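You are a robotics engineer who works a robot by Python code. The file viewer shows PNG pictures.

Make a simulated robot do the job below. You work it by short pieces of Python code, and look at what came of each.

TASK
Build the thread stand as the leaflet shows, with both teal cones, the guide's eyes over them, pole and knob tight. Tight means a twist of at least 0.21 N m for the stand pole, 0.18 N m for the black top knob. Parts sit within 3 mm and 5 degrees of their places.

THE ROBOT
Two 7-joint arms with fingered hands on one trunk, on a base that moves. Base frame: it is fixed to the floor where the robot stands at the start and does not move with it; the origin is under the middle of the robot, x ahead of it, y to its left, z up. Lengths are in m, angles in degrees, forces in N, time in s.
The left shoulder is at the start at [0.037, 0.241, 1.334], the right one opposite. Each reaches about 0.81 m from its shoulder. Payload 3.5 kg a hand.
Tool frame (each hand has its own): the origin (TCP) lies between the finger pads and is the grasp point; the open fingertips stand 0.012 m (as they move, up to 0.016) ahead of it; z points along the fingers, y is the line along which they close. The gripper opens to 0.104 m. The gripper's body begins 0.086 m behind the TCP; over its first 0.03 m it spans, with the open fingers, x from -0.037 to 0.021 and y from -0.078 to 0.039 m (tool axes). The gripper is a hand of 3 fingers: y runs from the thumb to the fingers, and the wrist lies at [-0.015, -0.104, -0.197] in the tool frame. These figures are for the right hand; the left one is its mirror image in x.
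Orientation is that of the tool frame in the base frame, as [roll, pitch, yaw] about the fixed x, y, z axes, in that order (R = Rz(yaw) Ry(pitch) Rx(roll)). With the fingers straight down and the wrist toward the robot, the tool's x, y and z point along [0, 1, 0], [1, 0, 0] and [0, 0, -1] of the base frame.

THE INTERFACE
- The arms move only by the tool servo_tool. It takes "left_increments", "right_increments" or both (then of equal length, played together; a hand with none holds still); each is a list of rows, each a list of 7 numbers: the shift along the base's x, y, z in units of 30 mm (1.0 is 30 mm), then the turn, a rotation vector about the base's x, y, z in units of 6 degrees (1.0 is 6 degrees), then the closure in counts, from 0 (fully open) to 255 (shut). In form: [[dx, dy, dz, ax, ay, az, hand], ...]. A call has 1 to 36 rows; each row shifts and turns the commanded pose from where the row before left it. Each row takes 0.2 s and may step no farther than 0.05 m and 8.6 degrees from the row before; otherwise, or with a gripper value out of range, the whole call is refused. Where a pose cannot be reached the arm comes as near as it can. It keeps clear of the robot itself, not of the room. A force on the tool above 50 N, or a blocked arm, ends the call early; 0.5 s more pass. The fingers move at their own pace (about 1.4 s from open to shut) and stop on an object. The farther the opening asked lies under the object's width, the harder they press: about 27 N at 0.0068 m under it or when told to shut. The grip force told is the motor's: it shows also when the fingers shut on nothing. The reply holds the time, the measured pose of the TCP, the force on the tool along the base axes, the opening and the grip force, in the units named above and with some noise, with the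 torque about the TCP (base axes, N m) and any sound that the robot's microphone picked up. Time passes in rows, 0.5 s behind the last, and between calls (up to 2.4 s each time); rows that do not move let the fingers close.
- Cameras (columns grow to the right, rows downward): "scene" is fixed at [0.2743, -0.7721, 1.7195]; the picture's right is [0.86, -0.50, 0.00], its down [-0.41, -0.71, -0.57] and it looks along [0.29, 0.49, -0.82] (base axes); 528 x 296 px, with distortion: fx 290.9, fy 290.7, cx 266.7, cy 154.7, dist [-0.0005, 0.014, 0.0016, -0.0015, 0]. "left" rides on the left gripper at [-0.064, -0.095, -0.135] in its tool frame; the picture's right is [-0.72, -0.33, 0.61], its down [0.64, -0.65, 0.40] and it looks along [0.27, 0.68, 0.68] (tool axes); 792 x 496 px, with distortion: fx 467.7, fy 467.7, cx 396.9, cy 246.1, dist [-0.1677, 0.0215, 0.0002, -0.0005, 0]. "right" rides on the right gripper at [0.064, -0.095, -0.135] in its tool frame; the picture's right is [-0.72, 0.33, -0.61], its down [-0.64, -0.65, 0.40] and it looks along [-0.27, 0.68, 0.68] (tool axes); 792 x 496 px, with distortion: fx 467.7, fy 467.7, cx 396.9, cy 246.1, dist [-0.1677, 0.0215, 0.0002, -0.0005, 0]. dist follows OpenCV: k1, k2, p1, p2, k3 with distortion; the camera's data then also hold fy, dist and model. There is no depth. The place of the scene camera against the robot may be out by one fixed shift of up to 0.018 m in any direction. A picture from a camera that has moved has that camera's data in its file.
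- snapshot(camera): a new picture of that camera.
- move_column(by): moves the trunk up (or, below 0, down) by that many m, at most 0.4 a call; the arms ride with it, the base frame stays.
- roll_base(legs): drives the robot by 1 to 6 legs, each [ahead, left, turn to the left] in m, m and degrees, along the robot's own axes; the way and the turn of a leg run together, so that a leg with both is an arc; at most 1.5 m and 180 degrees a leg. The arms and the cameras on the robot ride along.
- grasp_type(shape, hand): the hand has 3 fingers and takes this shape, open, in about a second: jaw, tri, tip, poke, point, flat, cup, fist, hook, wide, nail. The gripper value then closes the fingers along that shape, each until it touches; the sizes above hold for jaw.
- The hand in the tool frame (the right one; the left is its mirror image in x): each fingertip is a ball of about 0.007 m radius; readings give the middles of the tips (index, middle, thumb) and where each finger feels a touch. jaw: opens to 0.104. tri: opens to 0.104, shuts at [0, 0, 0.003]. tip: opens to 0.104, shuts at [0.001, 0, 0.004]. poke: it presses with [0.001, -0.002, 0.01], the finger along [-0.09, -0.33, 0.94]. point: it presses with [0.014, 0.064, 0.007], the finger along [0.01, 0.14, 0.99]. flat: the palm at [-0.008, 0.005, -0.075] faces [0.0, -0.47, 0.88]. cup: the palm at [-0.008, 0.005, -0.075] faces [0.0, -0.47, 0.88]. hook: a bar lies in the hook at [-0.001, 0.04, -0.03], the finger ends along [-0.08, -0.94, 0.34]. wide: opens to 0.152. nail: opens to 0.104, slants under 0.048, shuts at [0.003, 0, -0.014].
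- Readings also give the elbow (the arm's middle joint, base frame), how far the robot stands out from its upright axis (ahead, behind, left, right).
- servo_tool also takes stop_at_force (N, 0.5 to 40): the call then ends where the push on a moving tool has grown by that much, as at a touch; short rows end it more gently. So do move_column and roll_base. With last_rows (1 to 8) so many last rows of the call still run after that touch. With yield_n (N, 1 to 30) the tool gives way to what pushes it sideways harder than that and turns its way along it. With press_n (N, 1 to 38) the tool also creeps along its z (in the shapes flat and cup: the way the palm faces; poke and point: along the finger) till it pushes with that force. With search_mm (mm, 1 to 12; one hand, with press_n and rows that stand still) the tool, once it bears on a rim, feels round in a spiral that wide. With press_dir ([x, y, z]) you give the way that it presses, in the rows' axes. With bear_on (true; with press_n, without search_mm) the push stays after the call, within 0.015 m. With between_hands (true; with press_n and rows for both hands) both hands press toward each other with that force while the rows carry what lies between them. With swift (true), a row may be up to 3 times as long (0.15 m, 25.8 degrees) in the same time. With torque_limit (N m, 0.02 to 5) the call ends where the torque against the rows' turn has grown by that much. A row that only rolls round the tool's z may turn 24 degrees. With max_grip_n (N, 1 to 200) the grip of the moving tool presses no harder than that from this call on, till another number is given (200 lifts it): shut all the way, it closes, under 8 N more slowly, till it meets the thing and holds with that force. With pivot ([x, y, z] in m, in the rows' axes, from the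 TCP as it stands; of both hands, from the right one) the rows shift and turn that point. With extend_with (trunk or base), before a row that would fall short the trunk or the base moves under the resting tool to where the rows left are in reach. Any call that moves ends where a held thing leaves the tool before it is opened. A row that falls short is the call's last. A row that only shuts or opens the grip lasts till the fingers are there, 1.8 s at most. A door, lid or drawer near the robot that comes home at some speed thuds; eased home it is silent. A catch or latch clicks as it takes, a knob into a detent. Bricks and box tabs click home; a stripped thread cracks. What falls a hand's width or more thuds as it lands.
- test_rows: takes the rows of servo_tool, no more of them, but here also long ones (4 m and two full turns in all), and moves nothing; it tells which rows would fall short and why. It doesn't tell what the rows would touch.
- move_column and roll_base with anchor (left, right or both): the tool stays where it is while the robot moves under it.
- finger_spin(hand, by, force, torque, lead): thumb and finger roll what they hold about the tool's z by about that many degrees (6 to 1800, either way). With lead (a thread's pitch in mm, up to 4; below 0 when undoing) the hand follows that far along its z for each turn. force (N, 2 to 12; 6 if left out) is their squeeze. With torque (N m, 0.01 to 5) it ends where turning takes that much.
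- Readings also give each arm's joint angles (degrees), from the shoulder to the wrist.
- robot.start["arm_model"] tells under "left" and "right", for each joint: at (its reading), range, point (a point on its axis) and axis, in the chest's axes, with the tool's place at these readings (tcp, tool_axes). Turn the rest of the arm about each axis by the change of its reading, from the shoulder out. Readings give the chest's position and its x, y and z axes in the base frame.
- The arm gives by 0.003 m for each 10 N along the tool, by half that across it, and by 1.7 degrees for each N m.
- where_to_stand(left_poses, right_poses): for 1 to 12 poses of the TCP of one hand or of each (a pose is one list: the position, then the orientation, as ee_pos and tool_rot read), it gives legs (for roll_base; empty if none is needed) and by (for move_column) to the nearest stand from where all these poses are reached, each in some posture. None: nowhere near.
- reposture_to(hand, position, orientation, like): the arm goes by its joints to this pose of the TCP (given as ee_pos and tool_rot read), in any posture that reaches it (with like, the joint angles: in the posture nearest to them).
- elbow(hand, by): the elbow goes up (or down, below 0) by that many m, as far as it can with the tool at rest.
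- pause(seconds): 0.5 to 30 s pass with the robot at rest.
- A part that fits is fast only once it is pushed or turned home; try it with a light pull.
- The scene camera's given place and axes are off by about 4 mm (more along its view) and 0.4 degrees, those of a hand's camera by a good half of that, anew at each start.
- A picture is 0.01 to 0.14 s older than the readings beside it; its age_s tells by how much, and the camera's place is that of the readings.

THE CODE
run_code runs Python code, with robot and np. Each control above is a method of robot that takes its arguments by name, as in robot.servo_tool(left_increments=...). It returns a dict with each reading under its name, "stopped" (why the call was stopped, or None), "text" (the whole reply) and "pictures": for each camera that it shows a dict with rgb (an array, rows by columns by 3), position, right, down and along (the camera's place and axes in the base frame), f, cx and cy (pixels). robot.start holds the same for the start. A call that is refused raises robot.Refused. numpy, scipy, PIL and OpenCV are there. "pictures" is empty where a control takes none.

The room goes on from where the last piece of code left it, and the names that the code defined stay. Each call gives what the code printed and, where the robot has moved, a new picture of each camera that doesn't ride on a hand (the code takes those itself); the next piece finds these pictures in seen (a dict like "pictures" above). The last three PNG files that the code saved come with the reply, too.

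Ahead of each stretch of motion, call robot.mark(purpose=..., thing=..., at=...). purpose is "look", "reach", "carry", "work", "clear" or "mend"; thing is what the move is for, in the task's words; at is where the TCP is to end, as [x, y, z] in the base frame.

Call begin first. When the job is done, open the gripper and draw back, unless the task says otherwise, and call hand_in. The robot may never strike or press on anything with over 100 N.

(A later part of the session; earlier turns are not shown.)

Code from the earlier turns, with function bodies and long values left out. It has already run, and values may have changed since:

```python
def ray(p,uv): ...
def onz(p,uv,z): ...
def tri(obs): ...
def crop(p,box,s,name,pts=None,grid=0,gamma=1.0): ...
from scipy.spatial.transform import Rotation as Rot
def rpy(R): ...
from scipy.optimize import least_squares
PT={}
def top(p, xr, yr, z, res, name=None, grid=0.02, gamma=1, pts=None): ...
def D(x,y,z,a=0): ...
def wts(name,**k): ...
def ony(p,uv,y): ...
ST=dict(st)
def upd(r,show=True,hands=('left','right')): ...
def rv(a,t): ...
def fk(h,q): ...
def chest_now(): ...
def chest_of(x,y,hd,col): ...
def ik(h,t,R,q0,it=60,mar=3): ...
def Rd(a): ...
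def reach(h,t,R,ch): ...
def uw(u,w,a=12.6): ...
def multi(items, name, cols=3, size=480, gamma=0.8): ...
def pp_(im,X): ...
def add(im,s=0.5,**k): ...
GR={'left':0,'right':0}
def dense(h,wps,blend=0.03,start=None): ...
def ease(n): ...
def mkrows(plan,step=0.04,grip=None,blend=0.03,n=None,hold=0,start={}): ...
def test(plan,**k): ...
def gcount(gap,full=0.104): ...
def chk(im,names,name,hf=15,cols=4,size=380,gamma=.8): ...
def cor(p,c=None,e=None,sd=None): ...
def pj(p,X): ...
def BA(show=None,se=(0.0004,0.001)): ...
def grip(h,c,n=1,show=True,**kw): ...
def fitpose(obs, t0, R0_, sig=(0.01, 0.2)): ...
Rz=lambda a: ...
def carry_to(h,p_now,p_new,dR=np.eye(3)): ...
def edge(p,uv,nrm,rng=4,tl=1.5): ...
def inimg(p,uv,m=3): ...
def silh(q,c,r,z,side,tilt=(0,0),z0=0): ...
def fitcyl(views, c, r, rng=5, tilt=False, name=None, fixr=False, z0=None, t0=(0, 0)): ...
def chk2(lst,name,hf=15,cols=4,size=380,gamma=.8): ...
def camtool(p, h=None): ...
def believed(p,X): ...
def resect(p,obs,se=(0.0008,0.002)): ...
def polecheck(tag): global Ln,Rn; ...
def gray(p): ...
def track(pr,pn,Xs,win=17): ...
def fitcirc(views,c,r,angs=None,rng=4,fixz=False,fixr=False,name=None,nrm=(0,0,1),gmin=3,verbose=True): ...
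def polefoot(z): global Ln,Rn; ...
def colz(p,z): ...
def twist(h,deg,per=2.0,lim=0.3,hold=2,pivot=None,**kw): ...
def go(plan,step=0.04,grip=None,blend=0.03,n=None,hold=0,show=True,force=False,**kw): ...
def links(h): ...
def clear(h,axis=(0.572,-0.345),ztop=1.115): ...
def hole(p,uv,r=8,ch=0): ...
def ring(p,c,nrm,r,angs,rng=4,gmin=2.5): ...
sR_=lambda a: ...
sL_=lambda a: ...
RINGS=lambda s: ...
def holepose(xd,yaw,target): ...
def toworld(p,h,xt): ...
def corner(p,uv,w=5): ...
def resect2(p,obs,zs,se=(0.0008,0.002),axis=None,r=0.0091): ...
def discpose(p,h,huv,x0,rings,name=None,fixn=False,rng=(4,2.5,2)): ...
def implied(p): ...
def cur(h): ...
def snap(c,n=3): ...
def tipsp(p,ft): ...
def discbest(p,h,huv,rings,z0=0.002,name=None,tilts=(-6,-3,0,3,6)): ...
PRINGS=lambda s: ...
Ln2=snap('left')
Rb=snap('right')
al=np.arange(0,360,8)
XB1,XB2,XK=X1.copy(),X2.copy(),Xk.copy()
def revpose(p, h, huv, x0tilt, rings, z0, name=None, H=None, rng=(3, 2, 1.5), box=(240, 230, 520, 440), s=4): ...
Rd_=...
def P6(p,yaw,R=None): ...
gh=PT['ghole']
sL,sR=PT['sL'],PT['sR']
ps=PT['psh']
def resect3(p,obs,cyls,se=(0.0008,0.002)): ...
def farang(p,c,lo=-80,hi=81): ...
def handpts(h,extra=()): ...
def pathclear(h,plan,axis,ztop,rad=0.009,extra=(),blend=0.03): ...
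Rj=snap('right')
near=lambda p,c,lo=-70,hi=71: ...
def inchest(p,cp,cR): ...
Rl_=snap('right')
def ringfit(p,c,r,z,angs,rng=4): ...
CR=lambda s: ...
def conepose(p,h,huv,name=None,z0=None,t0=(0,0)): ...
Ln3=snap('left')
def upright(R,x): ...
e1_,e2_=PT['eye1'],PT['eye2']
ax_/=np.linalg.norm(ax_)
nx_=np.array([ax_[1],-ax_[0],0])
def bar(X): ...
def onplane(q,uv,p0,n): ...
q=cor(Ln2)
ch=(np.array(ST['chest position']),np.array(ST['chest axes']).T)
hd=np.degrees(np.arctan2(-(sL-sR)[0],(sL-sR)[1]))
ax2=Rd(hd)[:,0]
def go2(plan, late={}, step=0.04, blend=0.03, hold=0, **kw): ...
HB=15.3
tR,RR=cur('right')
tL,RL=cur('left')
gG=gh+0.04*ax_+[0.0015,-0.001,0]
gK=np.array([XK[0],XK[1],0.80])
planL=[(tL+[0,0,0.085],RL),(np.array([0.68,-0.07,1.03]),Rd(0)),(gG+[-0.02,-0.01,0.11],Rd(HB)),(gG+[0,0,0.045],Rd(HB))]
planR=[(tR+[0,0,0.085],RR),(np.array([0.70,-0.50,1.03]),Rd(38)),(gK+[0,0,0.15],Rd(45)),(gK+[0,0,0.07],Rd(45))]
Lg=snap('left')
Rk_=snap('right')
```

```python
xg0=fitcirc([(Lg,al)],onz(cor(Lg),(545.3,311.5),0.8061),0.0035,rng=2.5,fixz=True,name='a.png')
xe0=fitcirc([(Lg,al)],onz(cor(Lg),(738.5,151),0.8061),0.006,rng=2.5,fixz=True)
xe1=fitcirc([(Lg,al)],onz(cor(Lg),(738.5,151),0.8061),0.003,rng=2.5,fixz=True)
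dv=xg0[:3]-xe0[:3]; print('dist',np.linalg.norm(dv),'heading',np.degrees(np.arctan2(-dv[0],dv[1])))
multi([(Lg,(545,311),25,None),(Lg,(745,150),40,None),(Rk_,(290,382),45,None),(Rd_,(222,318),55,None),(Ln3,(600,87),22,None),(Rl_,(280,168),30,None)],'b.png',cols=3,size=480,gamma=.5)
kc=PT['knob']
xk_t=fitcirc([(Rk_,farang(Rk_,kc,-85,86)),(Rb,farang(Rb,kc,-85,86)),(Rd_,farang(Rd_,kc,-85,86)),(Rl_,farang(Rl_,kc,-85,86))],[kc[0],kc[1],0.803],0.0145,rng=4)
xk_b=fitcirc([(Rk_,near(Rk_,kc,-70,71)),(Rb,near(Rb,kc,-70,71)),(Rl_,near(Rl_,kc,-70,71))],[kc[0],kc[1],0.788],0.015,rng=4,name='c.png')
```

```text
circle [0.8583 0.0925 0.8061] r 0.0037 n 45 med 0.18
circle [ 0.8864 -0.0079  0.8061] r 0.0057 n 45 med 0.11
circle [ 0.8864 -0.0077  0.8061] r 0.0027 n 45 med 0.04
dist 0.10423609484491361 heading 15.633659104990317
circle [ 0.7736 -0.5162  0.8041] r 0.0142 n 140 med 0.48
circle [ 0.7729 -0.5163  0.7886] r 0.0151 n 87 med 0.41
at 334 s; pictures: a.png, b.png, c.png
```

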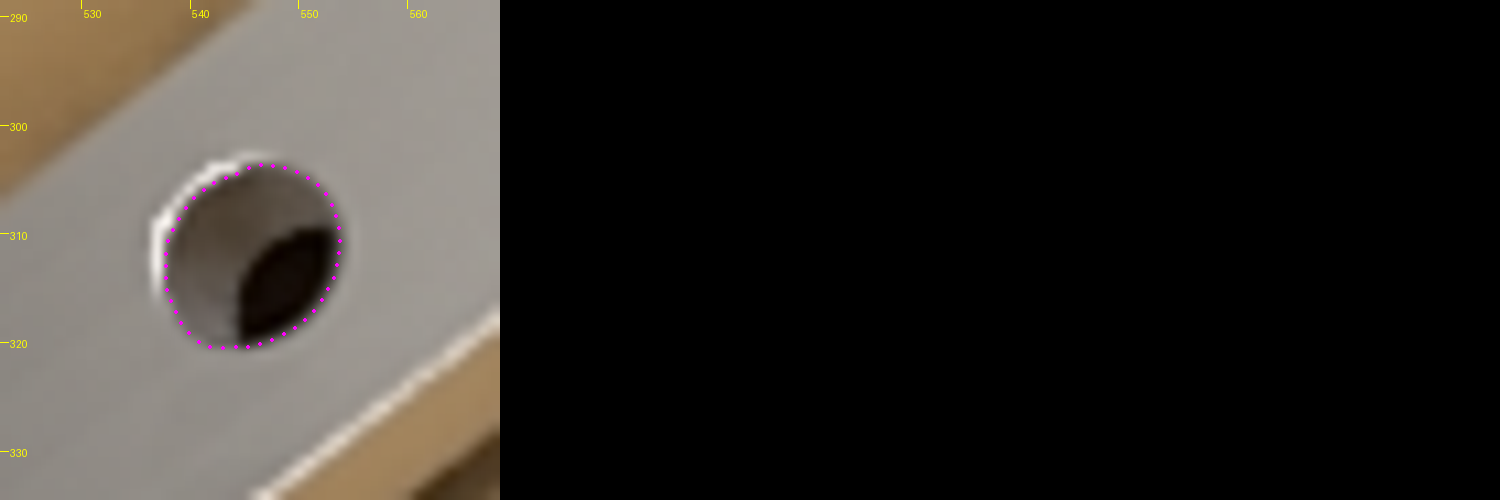

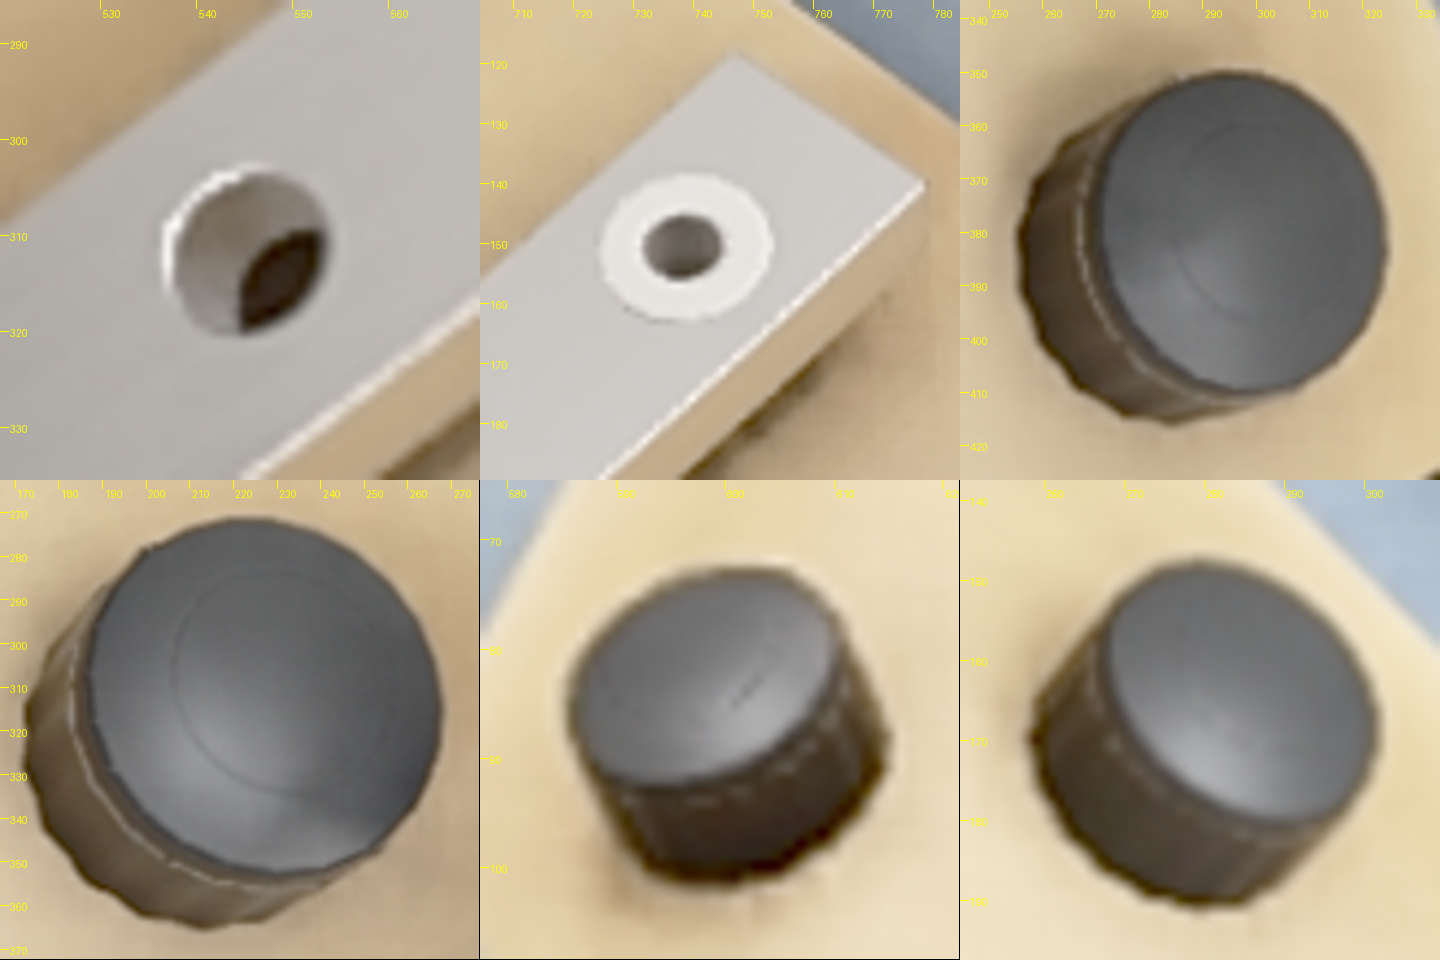

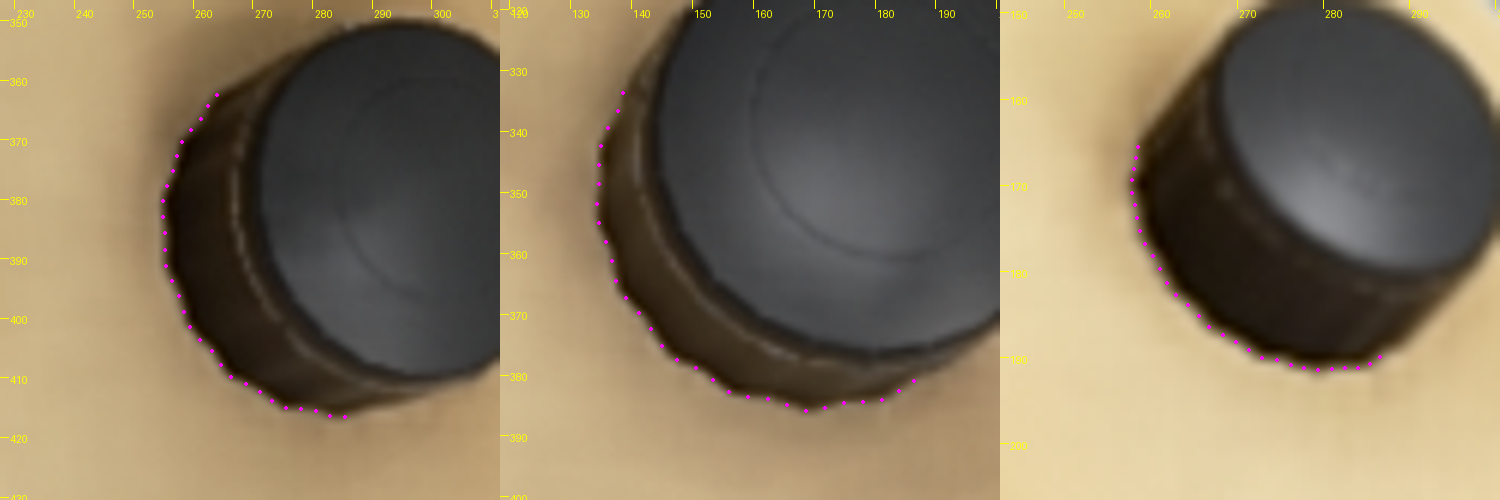

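```python
XG=onz(cor(Lg),(545.0,311.3),0.8053); HB=15.4; ax_=Rd(HB)[:,0]
gG=XG+0.04*ax_; gG[2]=0.805
xk=fitcirc([(Rk_,near(Rk_,kc,-70,71))],[kc[0],kc[1],0.7876],0.0151,rng=3,fixz=True,fixr=True); xk2=fitcirc([(Rk_,farang(Rk_,kc,-85,86))],[kc[0],kc[1],0.8035],0.0143,rng=3,fixz=True,fixr=True)
gK=(xk[:3]+xk2[:3])/2; gK[2]=0.8005; gK=gK-Rd(45)@[0.0005,0,0]; print(gG,gK)
robot.mark(purpose='reach',thing='black top knob and guide',at=[float(v) for v in gK])
r=upd(robot.grasp_type(shape='tip',hand='right')); GR['right']=0
r=go({'left':[(gG+[0,0,0.025],Rd(HB)),(gG,Rd(HB))],'right':[(gK+[0,0,0.035],Rd(45)),(gK,Rd(45))]},step=0.015,blend=0.01,grip={'right':gcount(0.048)})
print(r['right_fingertips'],r['left_fingertips'])
Lh=snap('left'); Rh2=snap('right')
crop(Lh,(280,50,792,496),2.2,'a.png',grid=20,gamma=.8); crop(Rh2,(200,180,600,496),2.6,'b.png',grid=20,gamma=.7)
t,R=Lh['tcp']['left']; print(t,rpy(R)); t,R=Rh2['tcp']['right']; print(t,rpy(R))
```

```text
circle [ 0.7735 -0.5163  0.7876] r 0.0151 n 29 med 0.21
circle [ 0.7739 -0.5163  0.8035] r 0.0143 n 35 med 0.10
[0.8485 0.1314 0.805 ] [ 0.7741 -0.5166  0.8005]
t 335.0 stopped None
  left [0.8504, 0.1316, 0.8528] [-180.0, 0.2, 105.3] F [-0.8, -0.6, -0.5]  T [0.01, 0.02, 0.02] gap 0.0424 0.0 q [94.8, 35.5, -91.0, 68.8, 55.5, -60.2, 58.1] el [0.4999, 0.2411, 1.0836]
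  right [0.7712, -0.5157, 0.8716] [179.9, -0.1, 135.2] F [0.0, 0.1, 0.3]  T [0.0, -0.02, -0.02] gap 0.0979 0.0 q [66.3, 49.3, -35.8, 69.7, 82.3, -74.8, -38.7] el [0.4344, -0.6087, 1.0133]
t 337.2 stopped None
  ! right_touch: [[0.0035, 0.0326, 0.0118], -, -]
  left [0.8482, 0.1316, 0.8074] [-179.9, 0.2, 105.3] F [0.5, 0.1, 0.5]  T [0.03, -0.02, 0.01] gap 0.0424 0.1 q [91.3, 34.3, -93.2, 66.2, 53.2, -55.4, 60.4] el [0.4983, 0.2378, 1.0661]
  right [0.7739, -0.5189, 0.8008] [-179.8, 0.1, 135.3] F [-0.4, -0.5, 1.1]  T [0.02, -0.02, 0.02] gap 0.048 0.1 q [61.5, 47.2, -38.2, 64.3, 83.0, -67.2, -44.8] el [0.4341, -0.6007, 0.9871]
[[0.0003, 0.0299, 0.0045], [-0.0088, -0.0044, -0.0472], [-0.0002, -0.0323, 0.003]] [[-0.0059, 0.0267, 0.0039], [0.0119, 0.0272, 0.0034], [0.0003, -0.0302, 0.0034]]
[0.8486 0.1313 0.8041] [179.995    0.1416 105.1982]
[ 0.7744 -0.5169  0.8008] [-179.8434    0.0543  135.2353]
at 337 s; pictures: scene, a.png, b.png
```

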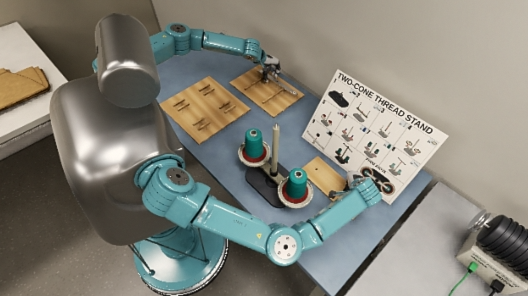

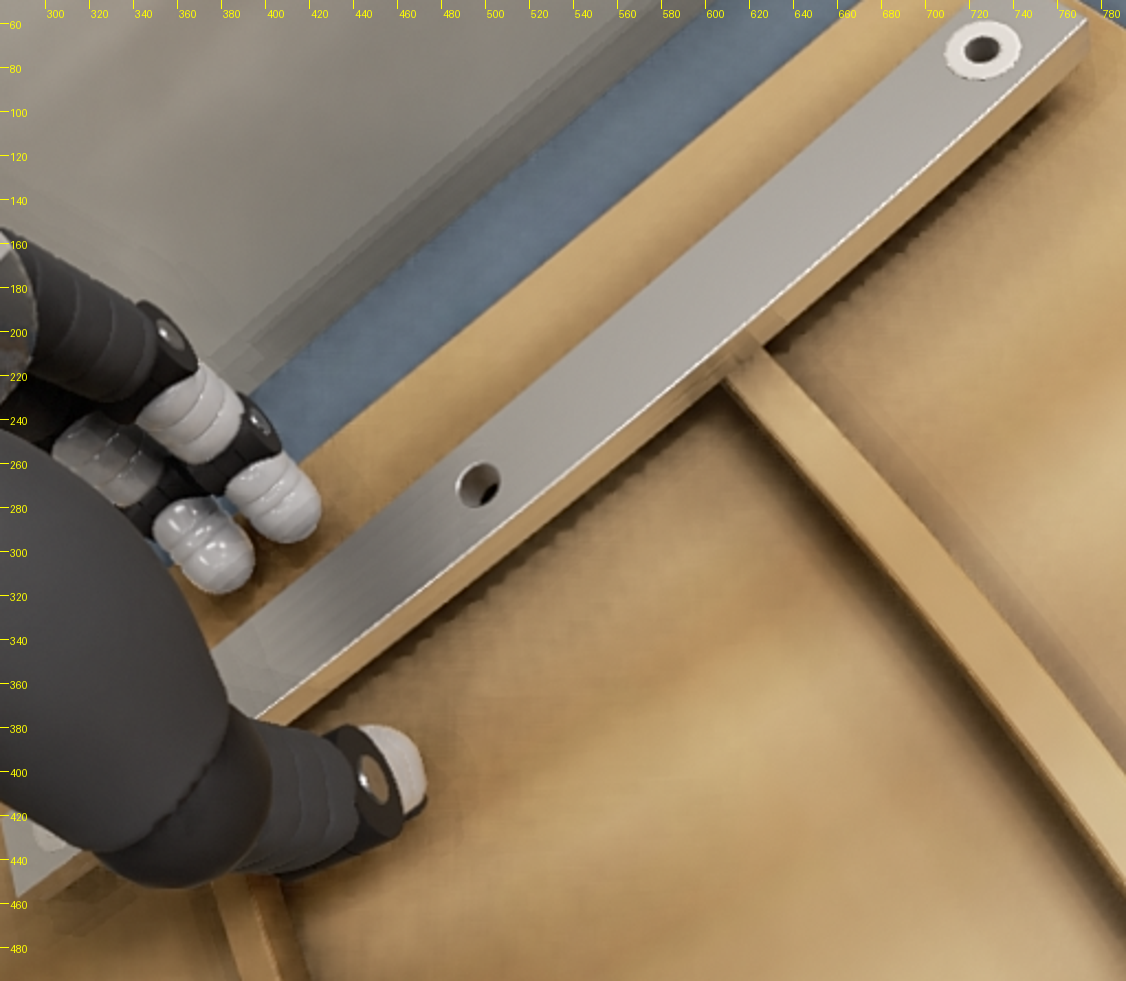

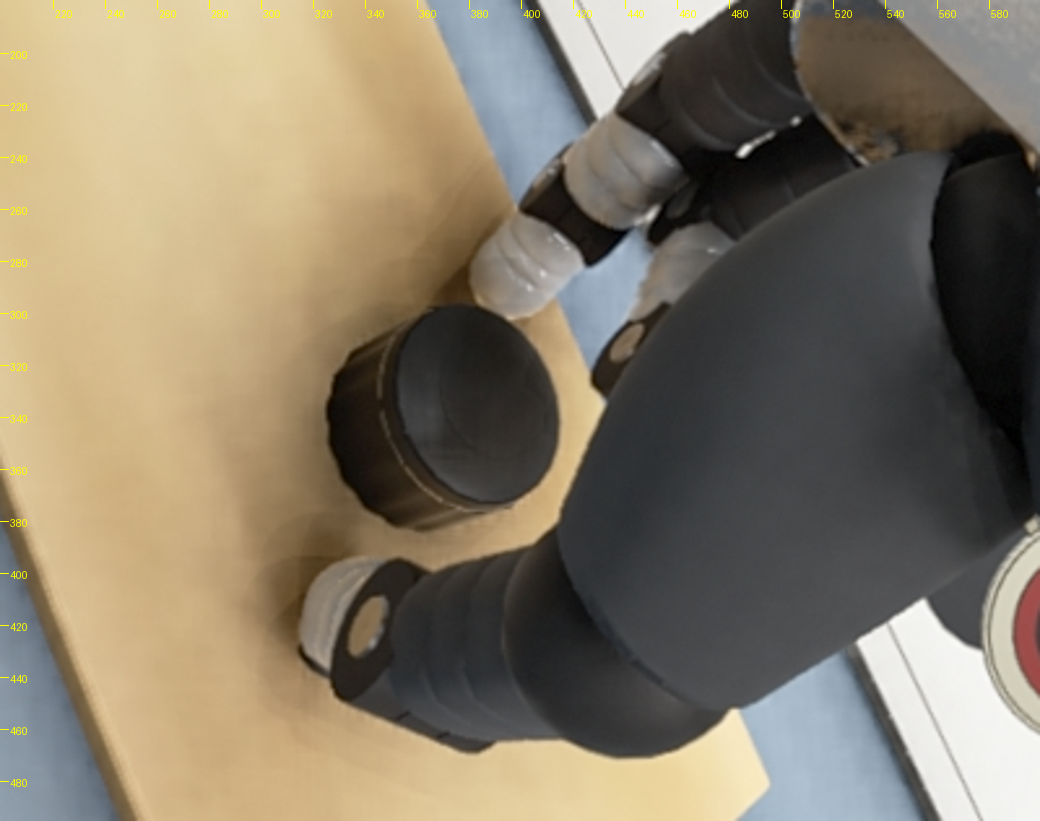

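```python
KR=[(0.0143,0,np.arange(40,215,7)),(0.0151,0.0158,-56+np.arange(-70,71,5))]
def knobpose(p,uv,z0,name=None,rings=None,H=0.003,t0=(0,0)):
    return revpose(p,'right',np.array(uv,float),t0,rings or KR,z0,name,H=H,rng=(4,2.5,2),box=(290,260,470,420),s=5)
xk,bk=knobpose(Rh2,(383,335),-0.003,'a.png')
def guidepose(p,uh,ue,zg=0.0,name=None):
    # guide in the left tool frame: hole top centre, axis (hole->left end), normal (down)
    t,R=p['tcp']['left']; q=dict(camtool(p)); q['position']=R.T@(q['position']-t); q['R']=q['R']@R; q['right'],q['down'],q['along']=q['R']
    h0=onz(q,uh,zg); e0=onz(q,ue,zg); d=h0-e0; x=np.r_[h0,0,0,np.arctan2(d[1],d[0])]
    def W(x,P): return x[:3]+Rot.from_euler('xyz',x[3:]).as_matrix()@np.array(P)
    F=[((0.0039*np.cos(a),0.0039*np.sin(a),0),(-np.sin(a),np.cos(a),0),0.5) for a in np.radians(np.arange(0,360,20))]
    F+=[((-0.105+r*np.cos(a),r*np.sin(a),0),(-np.sin(a),np.cos(a),0),1) for a in np.radians(np.arange(0,360,20)) for r in(0.0058,0.00275)]
    F+=[((s,0.009,0),(1,0,0),1) for s in np.arange(-0.115,0.025,0.008)]+[((s,-0.009,0),(1,0,0),1) for s in np.arange(-0.115,0.03,0.008)]+[((s,-0.009,0.008),(1,0,0),1) for s in np.arange(-0.115,0.03,0.008)]
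    for rg in(4,2.5,2):
        E=[]
        for P_,T,w in F:
            uv=pj(q,W(x,P_)); tn=pj(q,W(x,np.array(P_)+1e-4*np.array(T)))-uv; tn/=np.linalg.norm(tn); n_=np.array([-tn[1],tn[0]])
            if not inimg(p,uv): continue
            e,g=edge(p,uv,n_,rg,tl=1)
            if g>2: E.append((P_,n_,e,w))
        s=least_squares(lambda y:np.r_[[w*(pj(q,W(y,P_))-e)@n_ for P_,n_,e,w in E],y[3]/0.03,y[4]/0.1,(y[2]-zg)/0.003],x,x_scale=.001,loss='soft_l1',f_scale=.4); x=s.x
    print('guide hole(tool)',x[:3],'rpy',np.degrees(x[3:]).round(2),'n',len(E),'med %.2f'%np.median(np.abs(s.fun[:len(E)])),'at x=0',W(x,(-x[0],0,0)))
    if name: crop(p,(340,20,792,420),2.8,name,pts=np.array([e[2] for e in E]),gamma=.8)
    return x
xg=guidepose(Lh,(497,269.7),(726,71.7),-0.001,'b.png')
print(tri([(cor(Lg),(545.0,311.3)),(cor(Lh),(497,269.7))]))
```

```text
top(tool) [ 0.002  -0.0014 -0.0053] tilt [-2.07 -0.86] bottom [ 0.0017 -0.0008  0.0104] n 54 med 0.18
guide hole(tool) [-0.0401  0.0019  0.0022] rpy [ 0.25 -1.55  0.87] n 110 med 0.30 at x=0 [-0.      0.0025  0.0032]
(array([0.8599, 0.093 , 0.8038]), [[0.4, -0.4], [-0.5, 0.5]])
at 337 s; pictures: a.png, b.png
```

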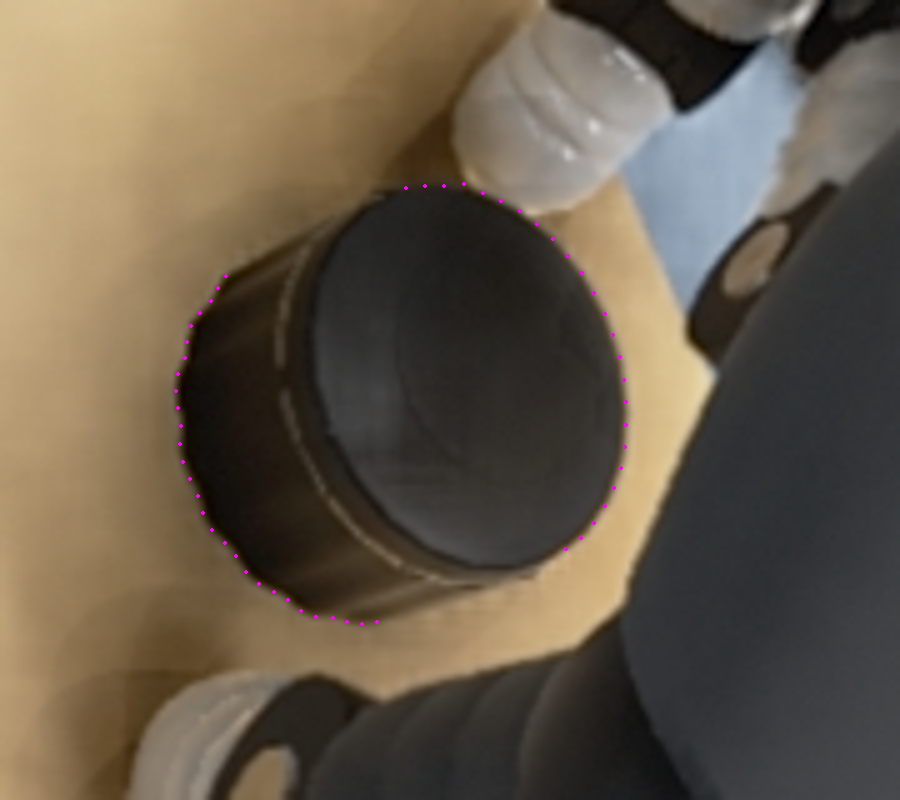

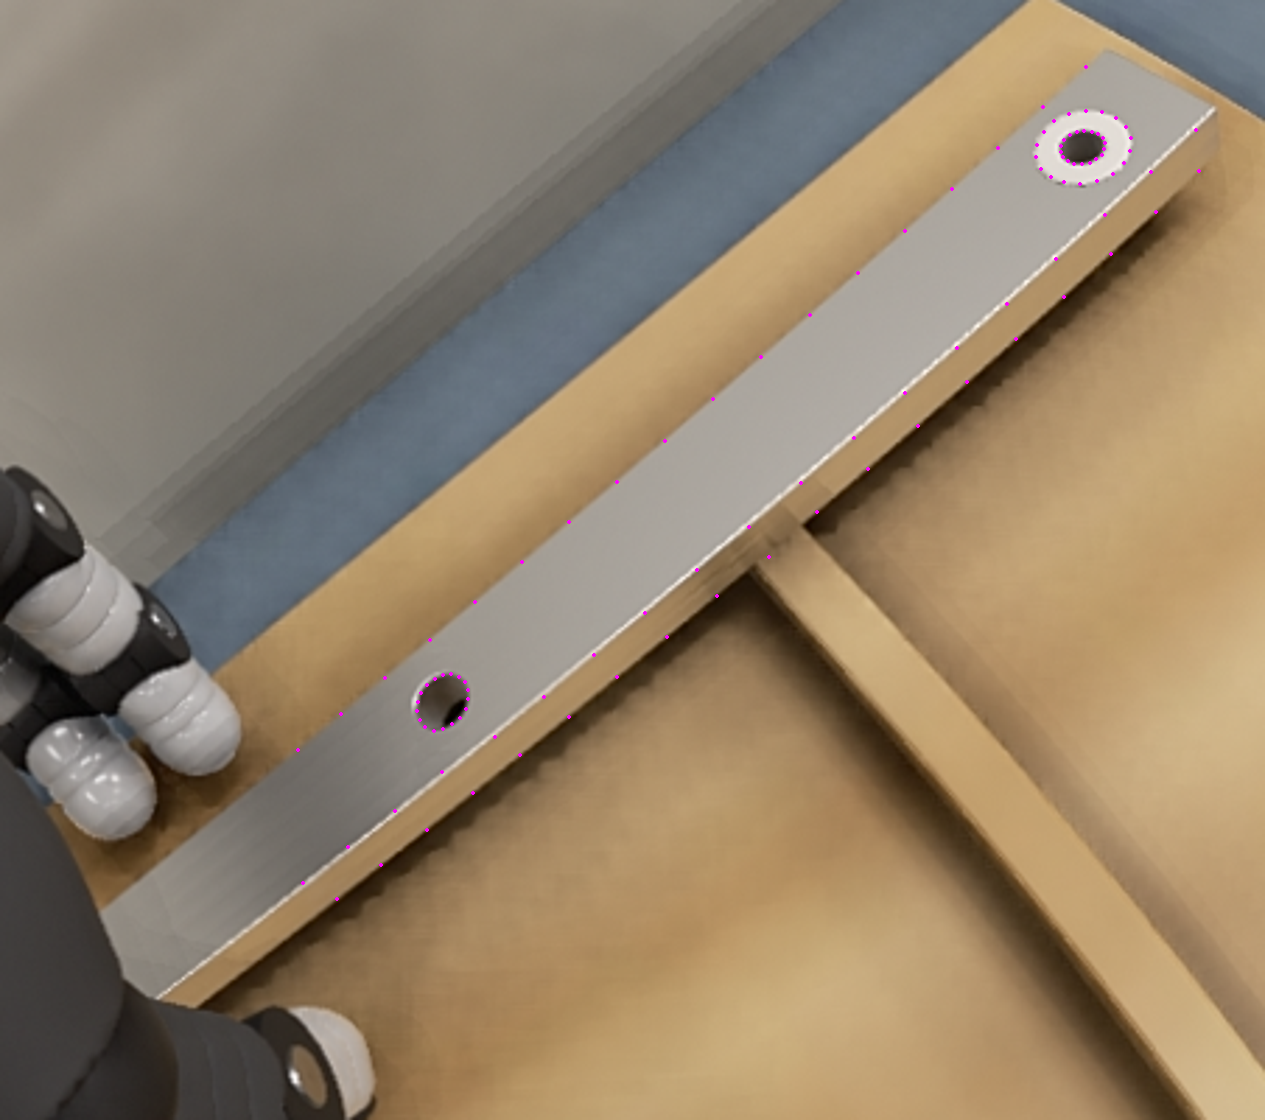

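```python
def gfeat(p,uh,ue):
    # centres of the hole and the eye as rays
    a=fitcirc([(p,al)],onz(cor(p),uh,p['zg']),0.0039,rng=2.5,fixz=True,verbose=False); b=fitcirc([(p,al)],onz(cor(p),ue,p['zg']),0.0027,rng=2.5,fixz=True,verbose=False)
    return pp_(p,a[:3]),pp_(p,b[:3]),a[3],b[3]
Lh['zg']=0.804; uh,ue,ra,rb=gfeat(Lh,(497,269.7),(726,71.7)); print(uh,ue,ra,rb)
multi([(Lh,uh,16,[uh]),(Lh,ue,22,[ue])],'a.png',cols=2,size=500)
for z in(0.802,0.803,0.804,0.805,0.806):
    a=onz(cor(Lh),(496.8,269.6),z); b=onz(cor(Lh),ue,z); t,R=Lh['tcp']['left']; print(z,np.linalg.norm(a-b).round(4),R.T@(a-t),np.degrees(np.arctan2(-(a-b)[0],(a-b)[1])).round(2))
```

```text
[497.5325 270.2492] [726.1292  72.1062] 0.003745445561994146 0.0027056459313405585
0.802 0.107 [-0.0399  0.0023  0.0022] 15.4
0.803 0.1063 [-0.04    0.0016  0.0012] 15.4
0.804 0.1055 [-0.0402  0.0009  0.0002] 15.4
0.805 0.1048 [-0.0404  0.0002 -0.0008] 15.4
0.806 0.104 [-0.0406 -0.0005 -0.0018] 15.4
at 337 s; pictures: a.png
```

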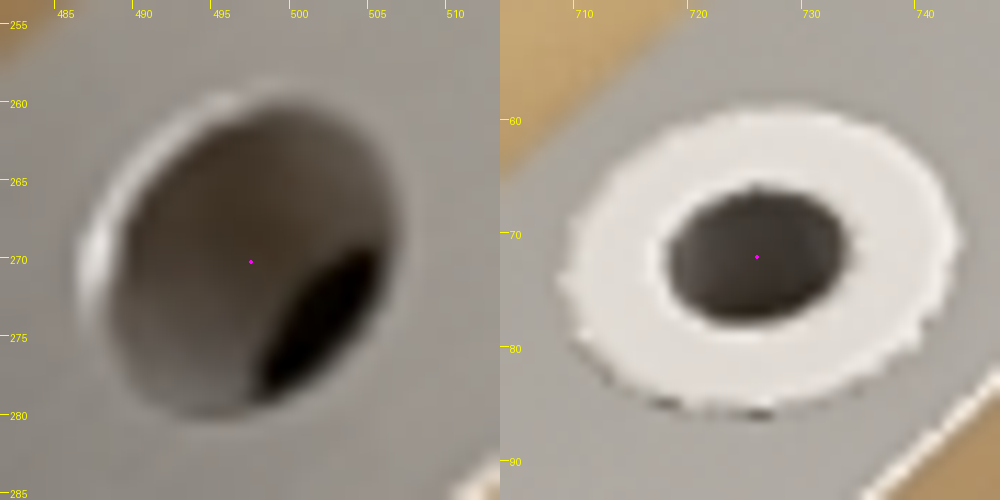

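```python
t,R=cur('right'); dd=R@[0.0012,-0.0003,0]+[0,0,0.0025]
GR['left']=255
r=upd(robot.servo_tool(left_increments=[[0,0,0,0,0,0,255.]]*3,right_increments=[[*map(float,dd/0.03/2),0,0,0,GR['right']]]*2+[[0,0,0,0,0,0,GR['right']]],max_grip_n=28))
Rh3=snap('right'); xk,bk=knobpose(Rh3,(381,337),-0.002,None)
if abs(bk[0]-0.0005)<0.002 and 0.0118<bk[2]<0.016:
    r=grip('right',255,3,max_grip_n=14)
Li=snap('left'); Ri2=snap('right')
crop(Li,(280,50,792,496),2.2,'a.png',grid=20,gamma=.8); crop(Ri2,(260,220,500,460),4,'b.png',grid=20,gamma=.6)
```

```text
t 338.2 stopped None
  left [0.8483, 0.1317, 0.8078] [-180.0, 0.2, 105.3] F [-0.2, -0.7, -0.4]  T [0.02, 0.01, -0.02] gap 0.0255 0.0 q [91.3, 34.3, -93.2, 66.2, 53.2, -55.4, 60.4] el [0.4971, 0.2394, 1.0644]
  right [0.7737, -0.5195, 0.8023] [-179.7, 0.0, 135.3] F [0.0, -0.4, 0.5]  T [0.02, 0.0, 0.0] gap 0.0489 0.1 q [61.6, 47.4, -38.1, 64.7, 83.0, -67.5, -44.6] el [0.4354, -0.6028, 0.9911]
top(tool) [ 0.0017 -0.0005 -0.0032] tilt [-1.74 -0.94] bottom [0.0014 0.     0.0125] n 54 med 0.18
t 340.8 stopped None
  ! left_touch: [[-0.0079, 0.007, 0.0028], [0.0121, 0.0079, 0.0033], [-0.001, -0.0108, 0.0029]]
  ! right_touch: [[0.0009, 0.0146, 0.0034], -, [-0.0007, -0.0152, 0.0032]]
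  right [0.7737, -0.5194, 0.8022] [-179.7, 0.0, 135.3] F [-0.6, -0.3, -0.2] [-0.05, 0.05, 0.04] T [-0.02, 0.02, -0.02] gap 0.0268 5.9 q [61.6, 47.4, -38.2, 64.7, 83.0, -67.5, -44.6] el [0.4354, -0.6028, 0.9911]
at 341 s; pictures: scene, a.png, b.png
```

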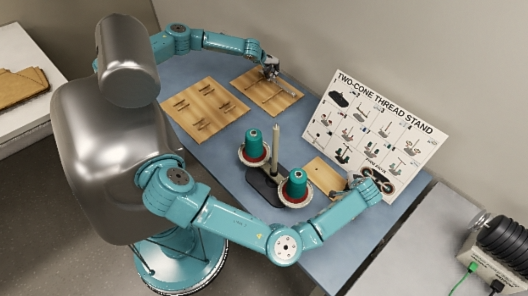

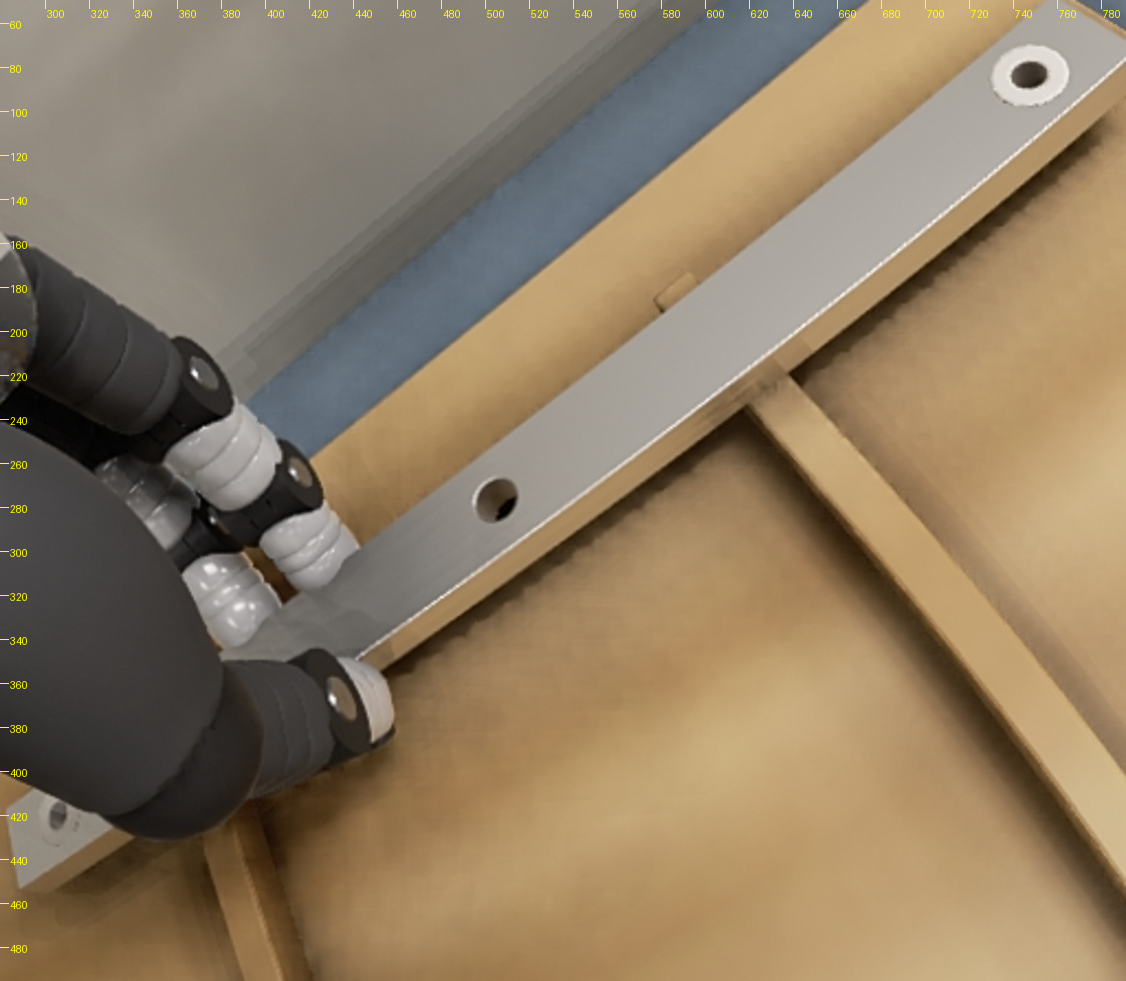

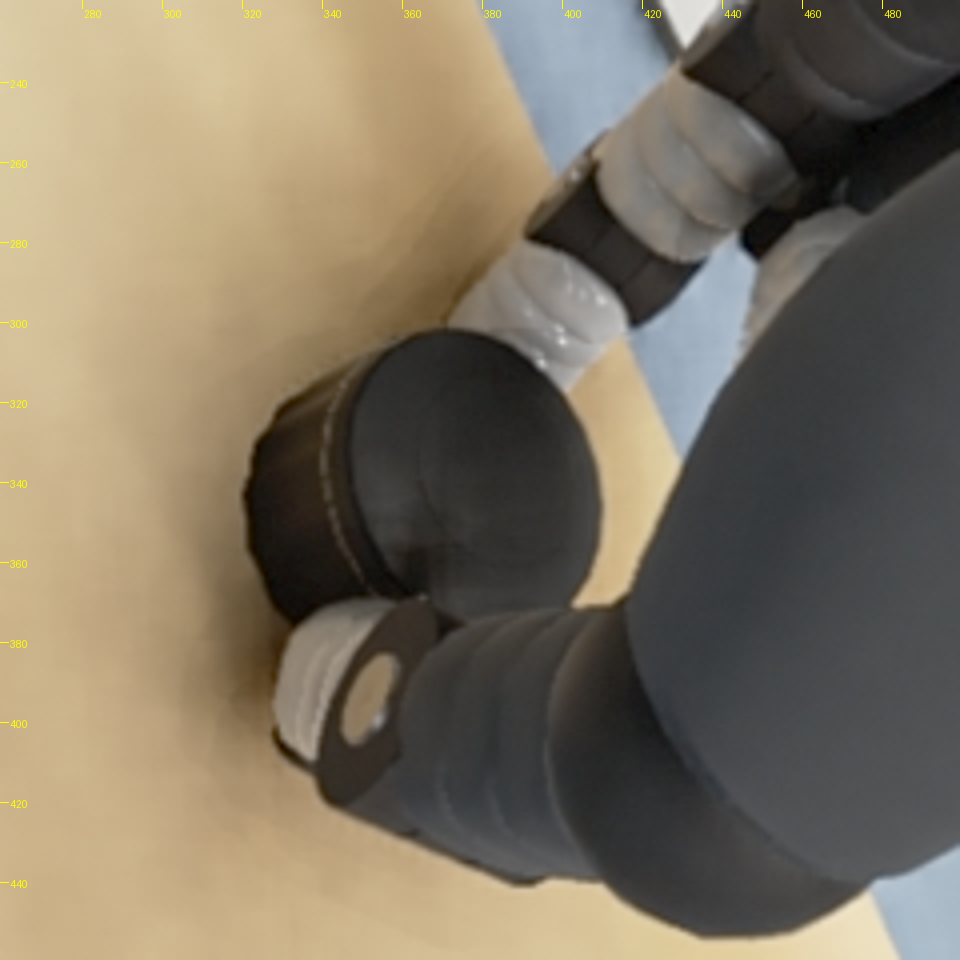

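```python
tR,RR=cur('right'); tL,RL=cur('left')
robot.mark(purpose='carry',thing='guide (right hand: black top knob)',at=[0.564,-0.304,1.135])
r=go({'left':[(tL+[0,0,0.025],RL),(tL+[-0.008,-0.003,0.06],RL)],'right':[(tR+[0,0,0.06],RR)]},step=0.012,blend=0.01)
Lj=snap('left'); Rj2=snap('right')
def guide3(p,uh,ue1,ue2,name=None,z0=0.0):
    t,R=p['tcp']['left']; q=dict(camtool(p)); q['position']=R.T@(q['position']-t); q['R']=q['R']@R; q['right'],q['down'],q['along']=q['R']
    def ctr(uv,r,rg):
        c=onz(q,uv,z0)
        for it in range(3):
            E=[]
            for a in np.radians(np.arange(0,360,12)):
                d=np.array([np.cos(a),np.sin(a),0]); u=pj(q,c+r*d); tn=pj(q,c+r*d+1e-4*np.array([-d[1],d[0],0]))-u; tn/=np.linalg.norm(tn); n_=np.array([-tn[1],tn[0]])
                if inimg(p,u):
                    e,g=edge(p,u,n_,rg if it==0 else 2,tl=1)
                    if g>2: E.append((d,n_,e))
            s=least_squares(lambda y:[(pj(q,np.array([y[0],y[1],z0])+y[2]*d)-e)@n_ for d,n_,e in E],np.r_[c[:2],r],x_scale=.001,loss='soft_l1',f_scale=.3); c=np.array([s.x[0],s.x[1],z0]); r=s.x[2]
        return pj(q,c)
    U=[ctr(uh,0.00375,3)+[-0.6,-0.55],ctr(ue1,0.0027,3),ctr(ue2,0.0027,3)]
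    def W(x,s): return x[:3]+s*np.array([np.cos(x[3])*np.cos(x[4]),np.cos(x[3])*np.sin(x[4]),np.sin(x[3])])
    s=least_squares(lambda x:np.concatenate([pj(q,W(x,k))-u for k,u in zip((0,-0.105,0.105),U)]),np.r_[onz(q,U[0],z0),0,0],x_scale=.001); x=s.x
    print('hole(tool)',x[:3],'pitch(left end down) %.2f yaw %.2f'%tuple(np.degrees(x[3:])),'res',s.fun.round(2),np.round(U,1).tolist())
    if name: multi([(p,u,22,[u]) for u in U],name,cols=3,size=420)
    return x
g0=guide3(Li,(505,276),(747,83),(306,420))
g1=guide3(Lj,(505,276),(747,84),(306,420),'a.png')
KR2=[(0.0143,0,np.r_[np.arange(35,75,6),np.arange(115,200,7)]),(0.0151,0.0158,np.arange(-72,15,5))]
xk0,bk0=knobpose(Ri2,(378,340),-0.003,None,KR2)
xk,bk=knobpose(Rj2,(378,340),-0.003,'b.png',KR2)
crop(Rj2,(100,150,600,496),2.2,'c.png',gamma=.7)
```

```text
t 342.6 stopped None
  ! left_touch: [[-0.0063, 0.0084, 0.0038], [0.0093, 0.0083, 0.0026], [0.0009, -0.0101, 0.0027]]
  ! right_touch: [[0.0007, 0.0146, 0.004], -, [0.0006, -0.0158, 0.0025]]
  left [0.8406, 0.1288, 0.8665] [-180.0, 0.2, 105.3] F [-0.2, 0.3, 0.5]  T [0.01, 0.01, 0.0] gap 0.0116 27.2 q [96.9, 37.2, -92.0, 73.1, 56.0, -62.3, 60.0] el [0.4914, 0.251, 1.0913]
  right [0.7726, -0.5183, 0.8616] [-179.7, 0.0, 135.3] F [-0.8, -0.4, 0.0]  T [0.05, 0.0, -0.01] gap 0.0268 6.2 q [66.3, 49.4, -37.3, 68.9, 82.8, -73.7, -39.4] el [0.4343, -0.6072, 1.0117]
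hole(tool) [-0.0412 -0.0036  0.0001] pitch(left end down) -0.19 yaw 2.41 res [-0.09 -0.12  0.05  0.05  0.05  0.07] [[504.8, 276.5], [747.6, 83.6], [306.0, 420.0]]
hole(tool) [-0.0409 -0.0022  0.0021] pitch(left end down) -0.50 yaw 2.00 res [ 0.39  0.52 -0.2  -0.23 -0.23 -0.32] [[504.1, 275.7], [742.9, 86.5], [307.8, 420.1]]
top(tool) [ 0.0021 -0.0031 -0.0036] tilt [-0.82 -1.6 ] bottom [ 0.0017 -0.0029  0.0122] n 38 med 0.13
top(tool) [ 0.002  -0.0032 -0.0035] tilt [-1.05 -0.93] bottom [ 0.0017 -0.0029  0.0123] n 38 med 0.19
at 343 s; pictures: scene, a.png, b.png, c.png
```

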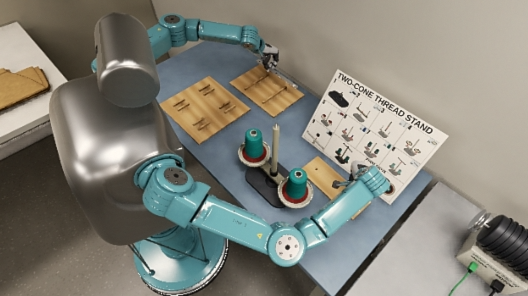

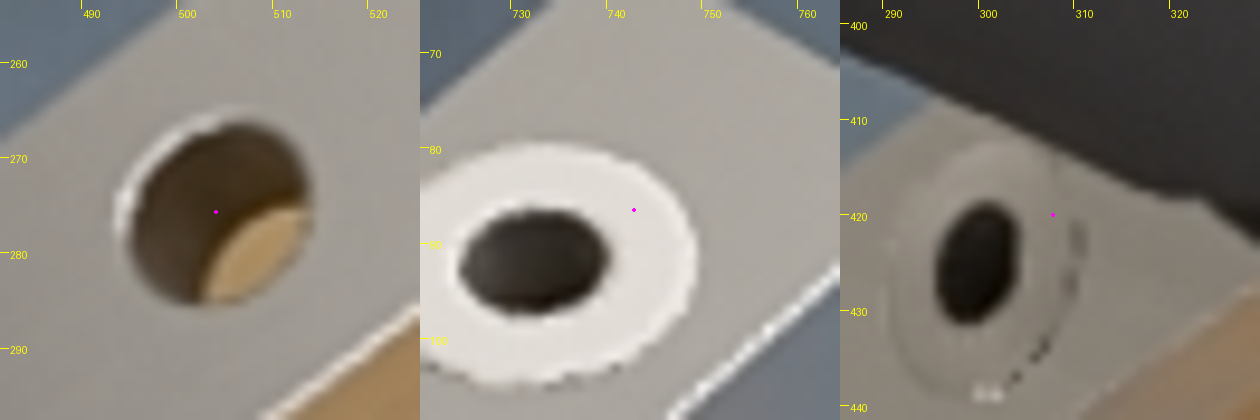

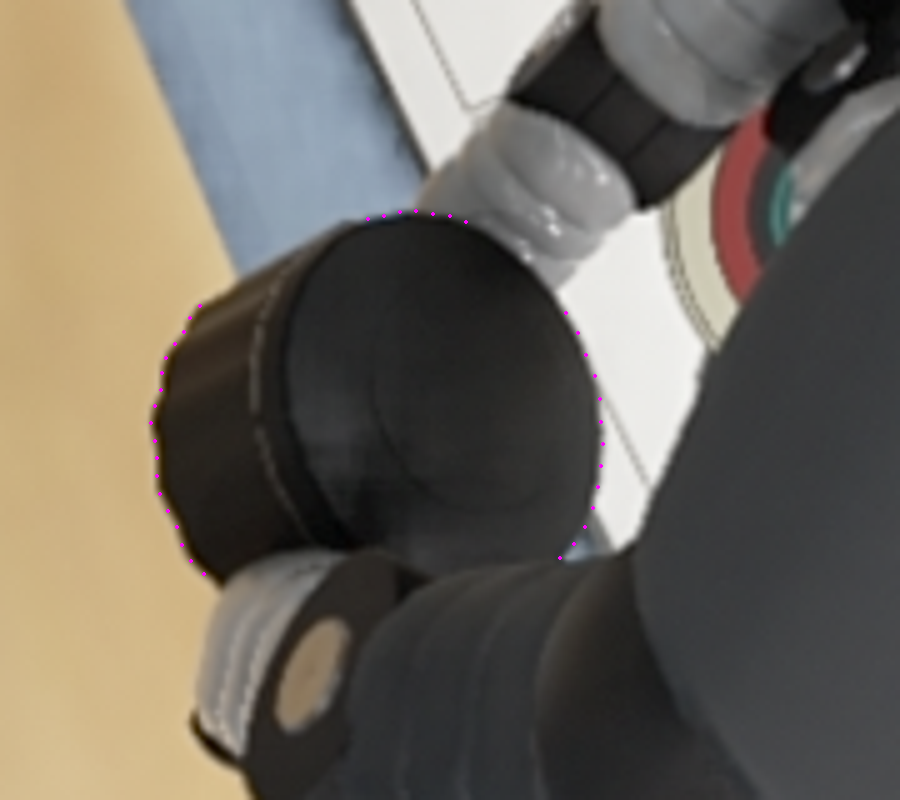

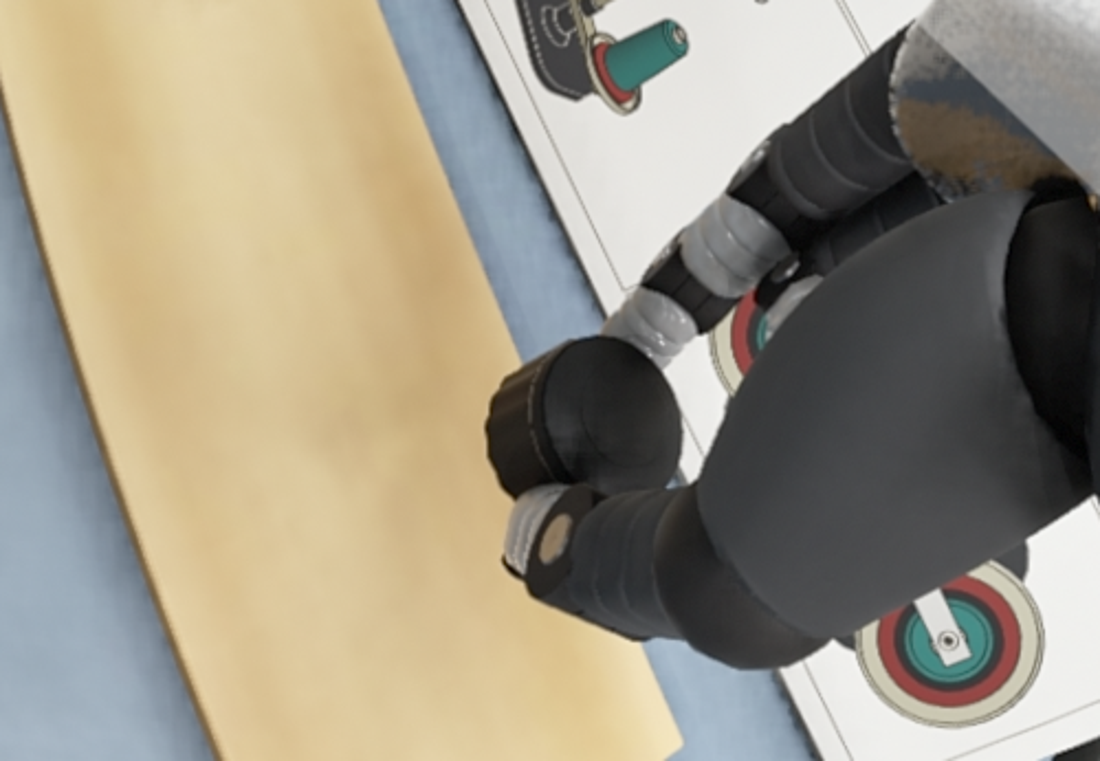

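```python
g1=guide3(Lj,(504.5,276),(732.5,92),(300,425),'a.png')
Lj2=snap('left'); g1=guide3(Lj2,(504.5,276),(732.5,92),(300,425))
```

```text
hole(tool) [-0.0407 -0.0014  0.0027] pitch(left end down) -3.80 yaw -0.43 res [-0.17 -0.23  0.09  0.11  0.1   0.14] [[504.1, 275.7], [732.6, 92.0], [299.9, 425.1]]
hole(tool) [-0.0407 -0.0014  0.0027] pitch(left end down) -3.80 yaw -0.43 res [-0.17 -0.23  0.09  0.11  0.1   0.13] [[504.1, 275.7], [732.6, 92.0], [299.9, 425.1]]
at 343 s; pictures: a.png
```

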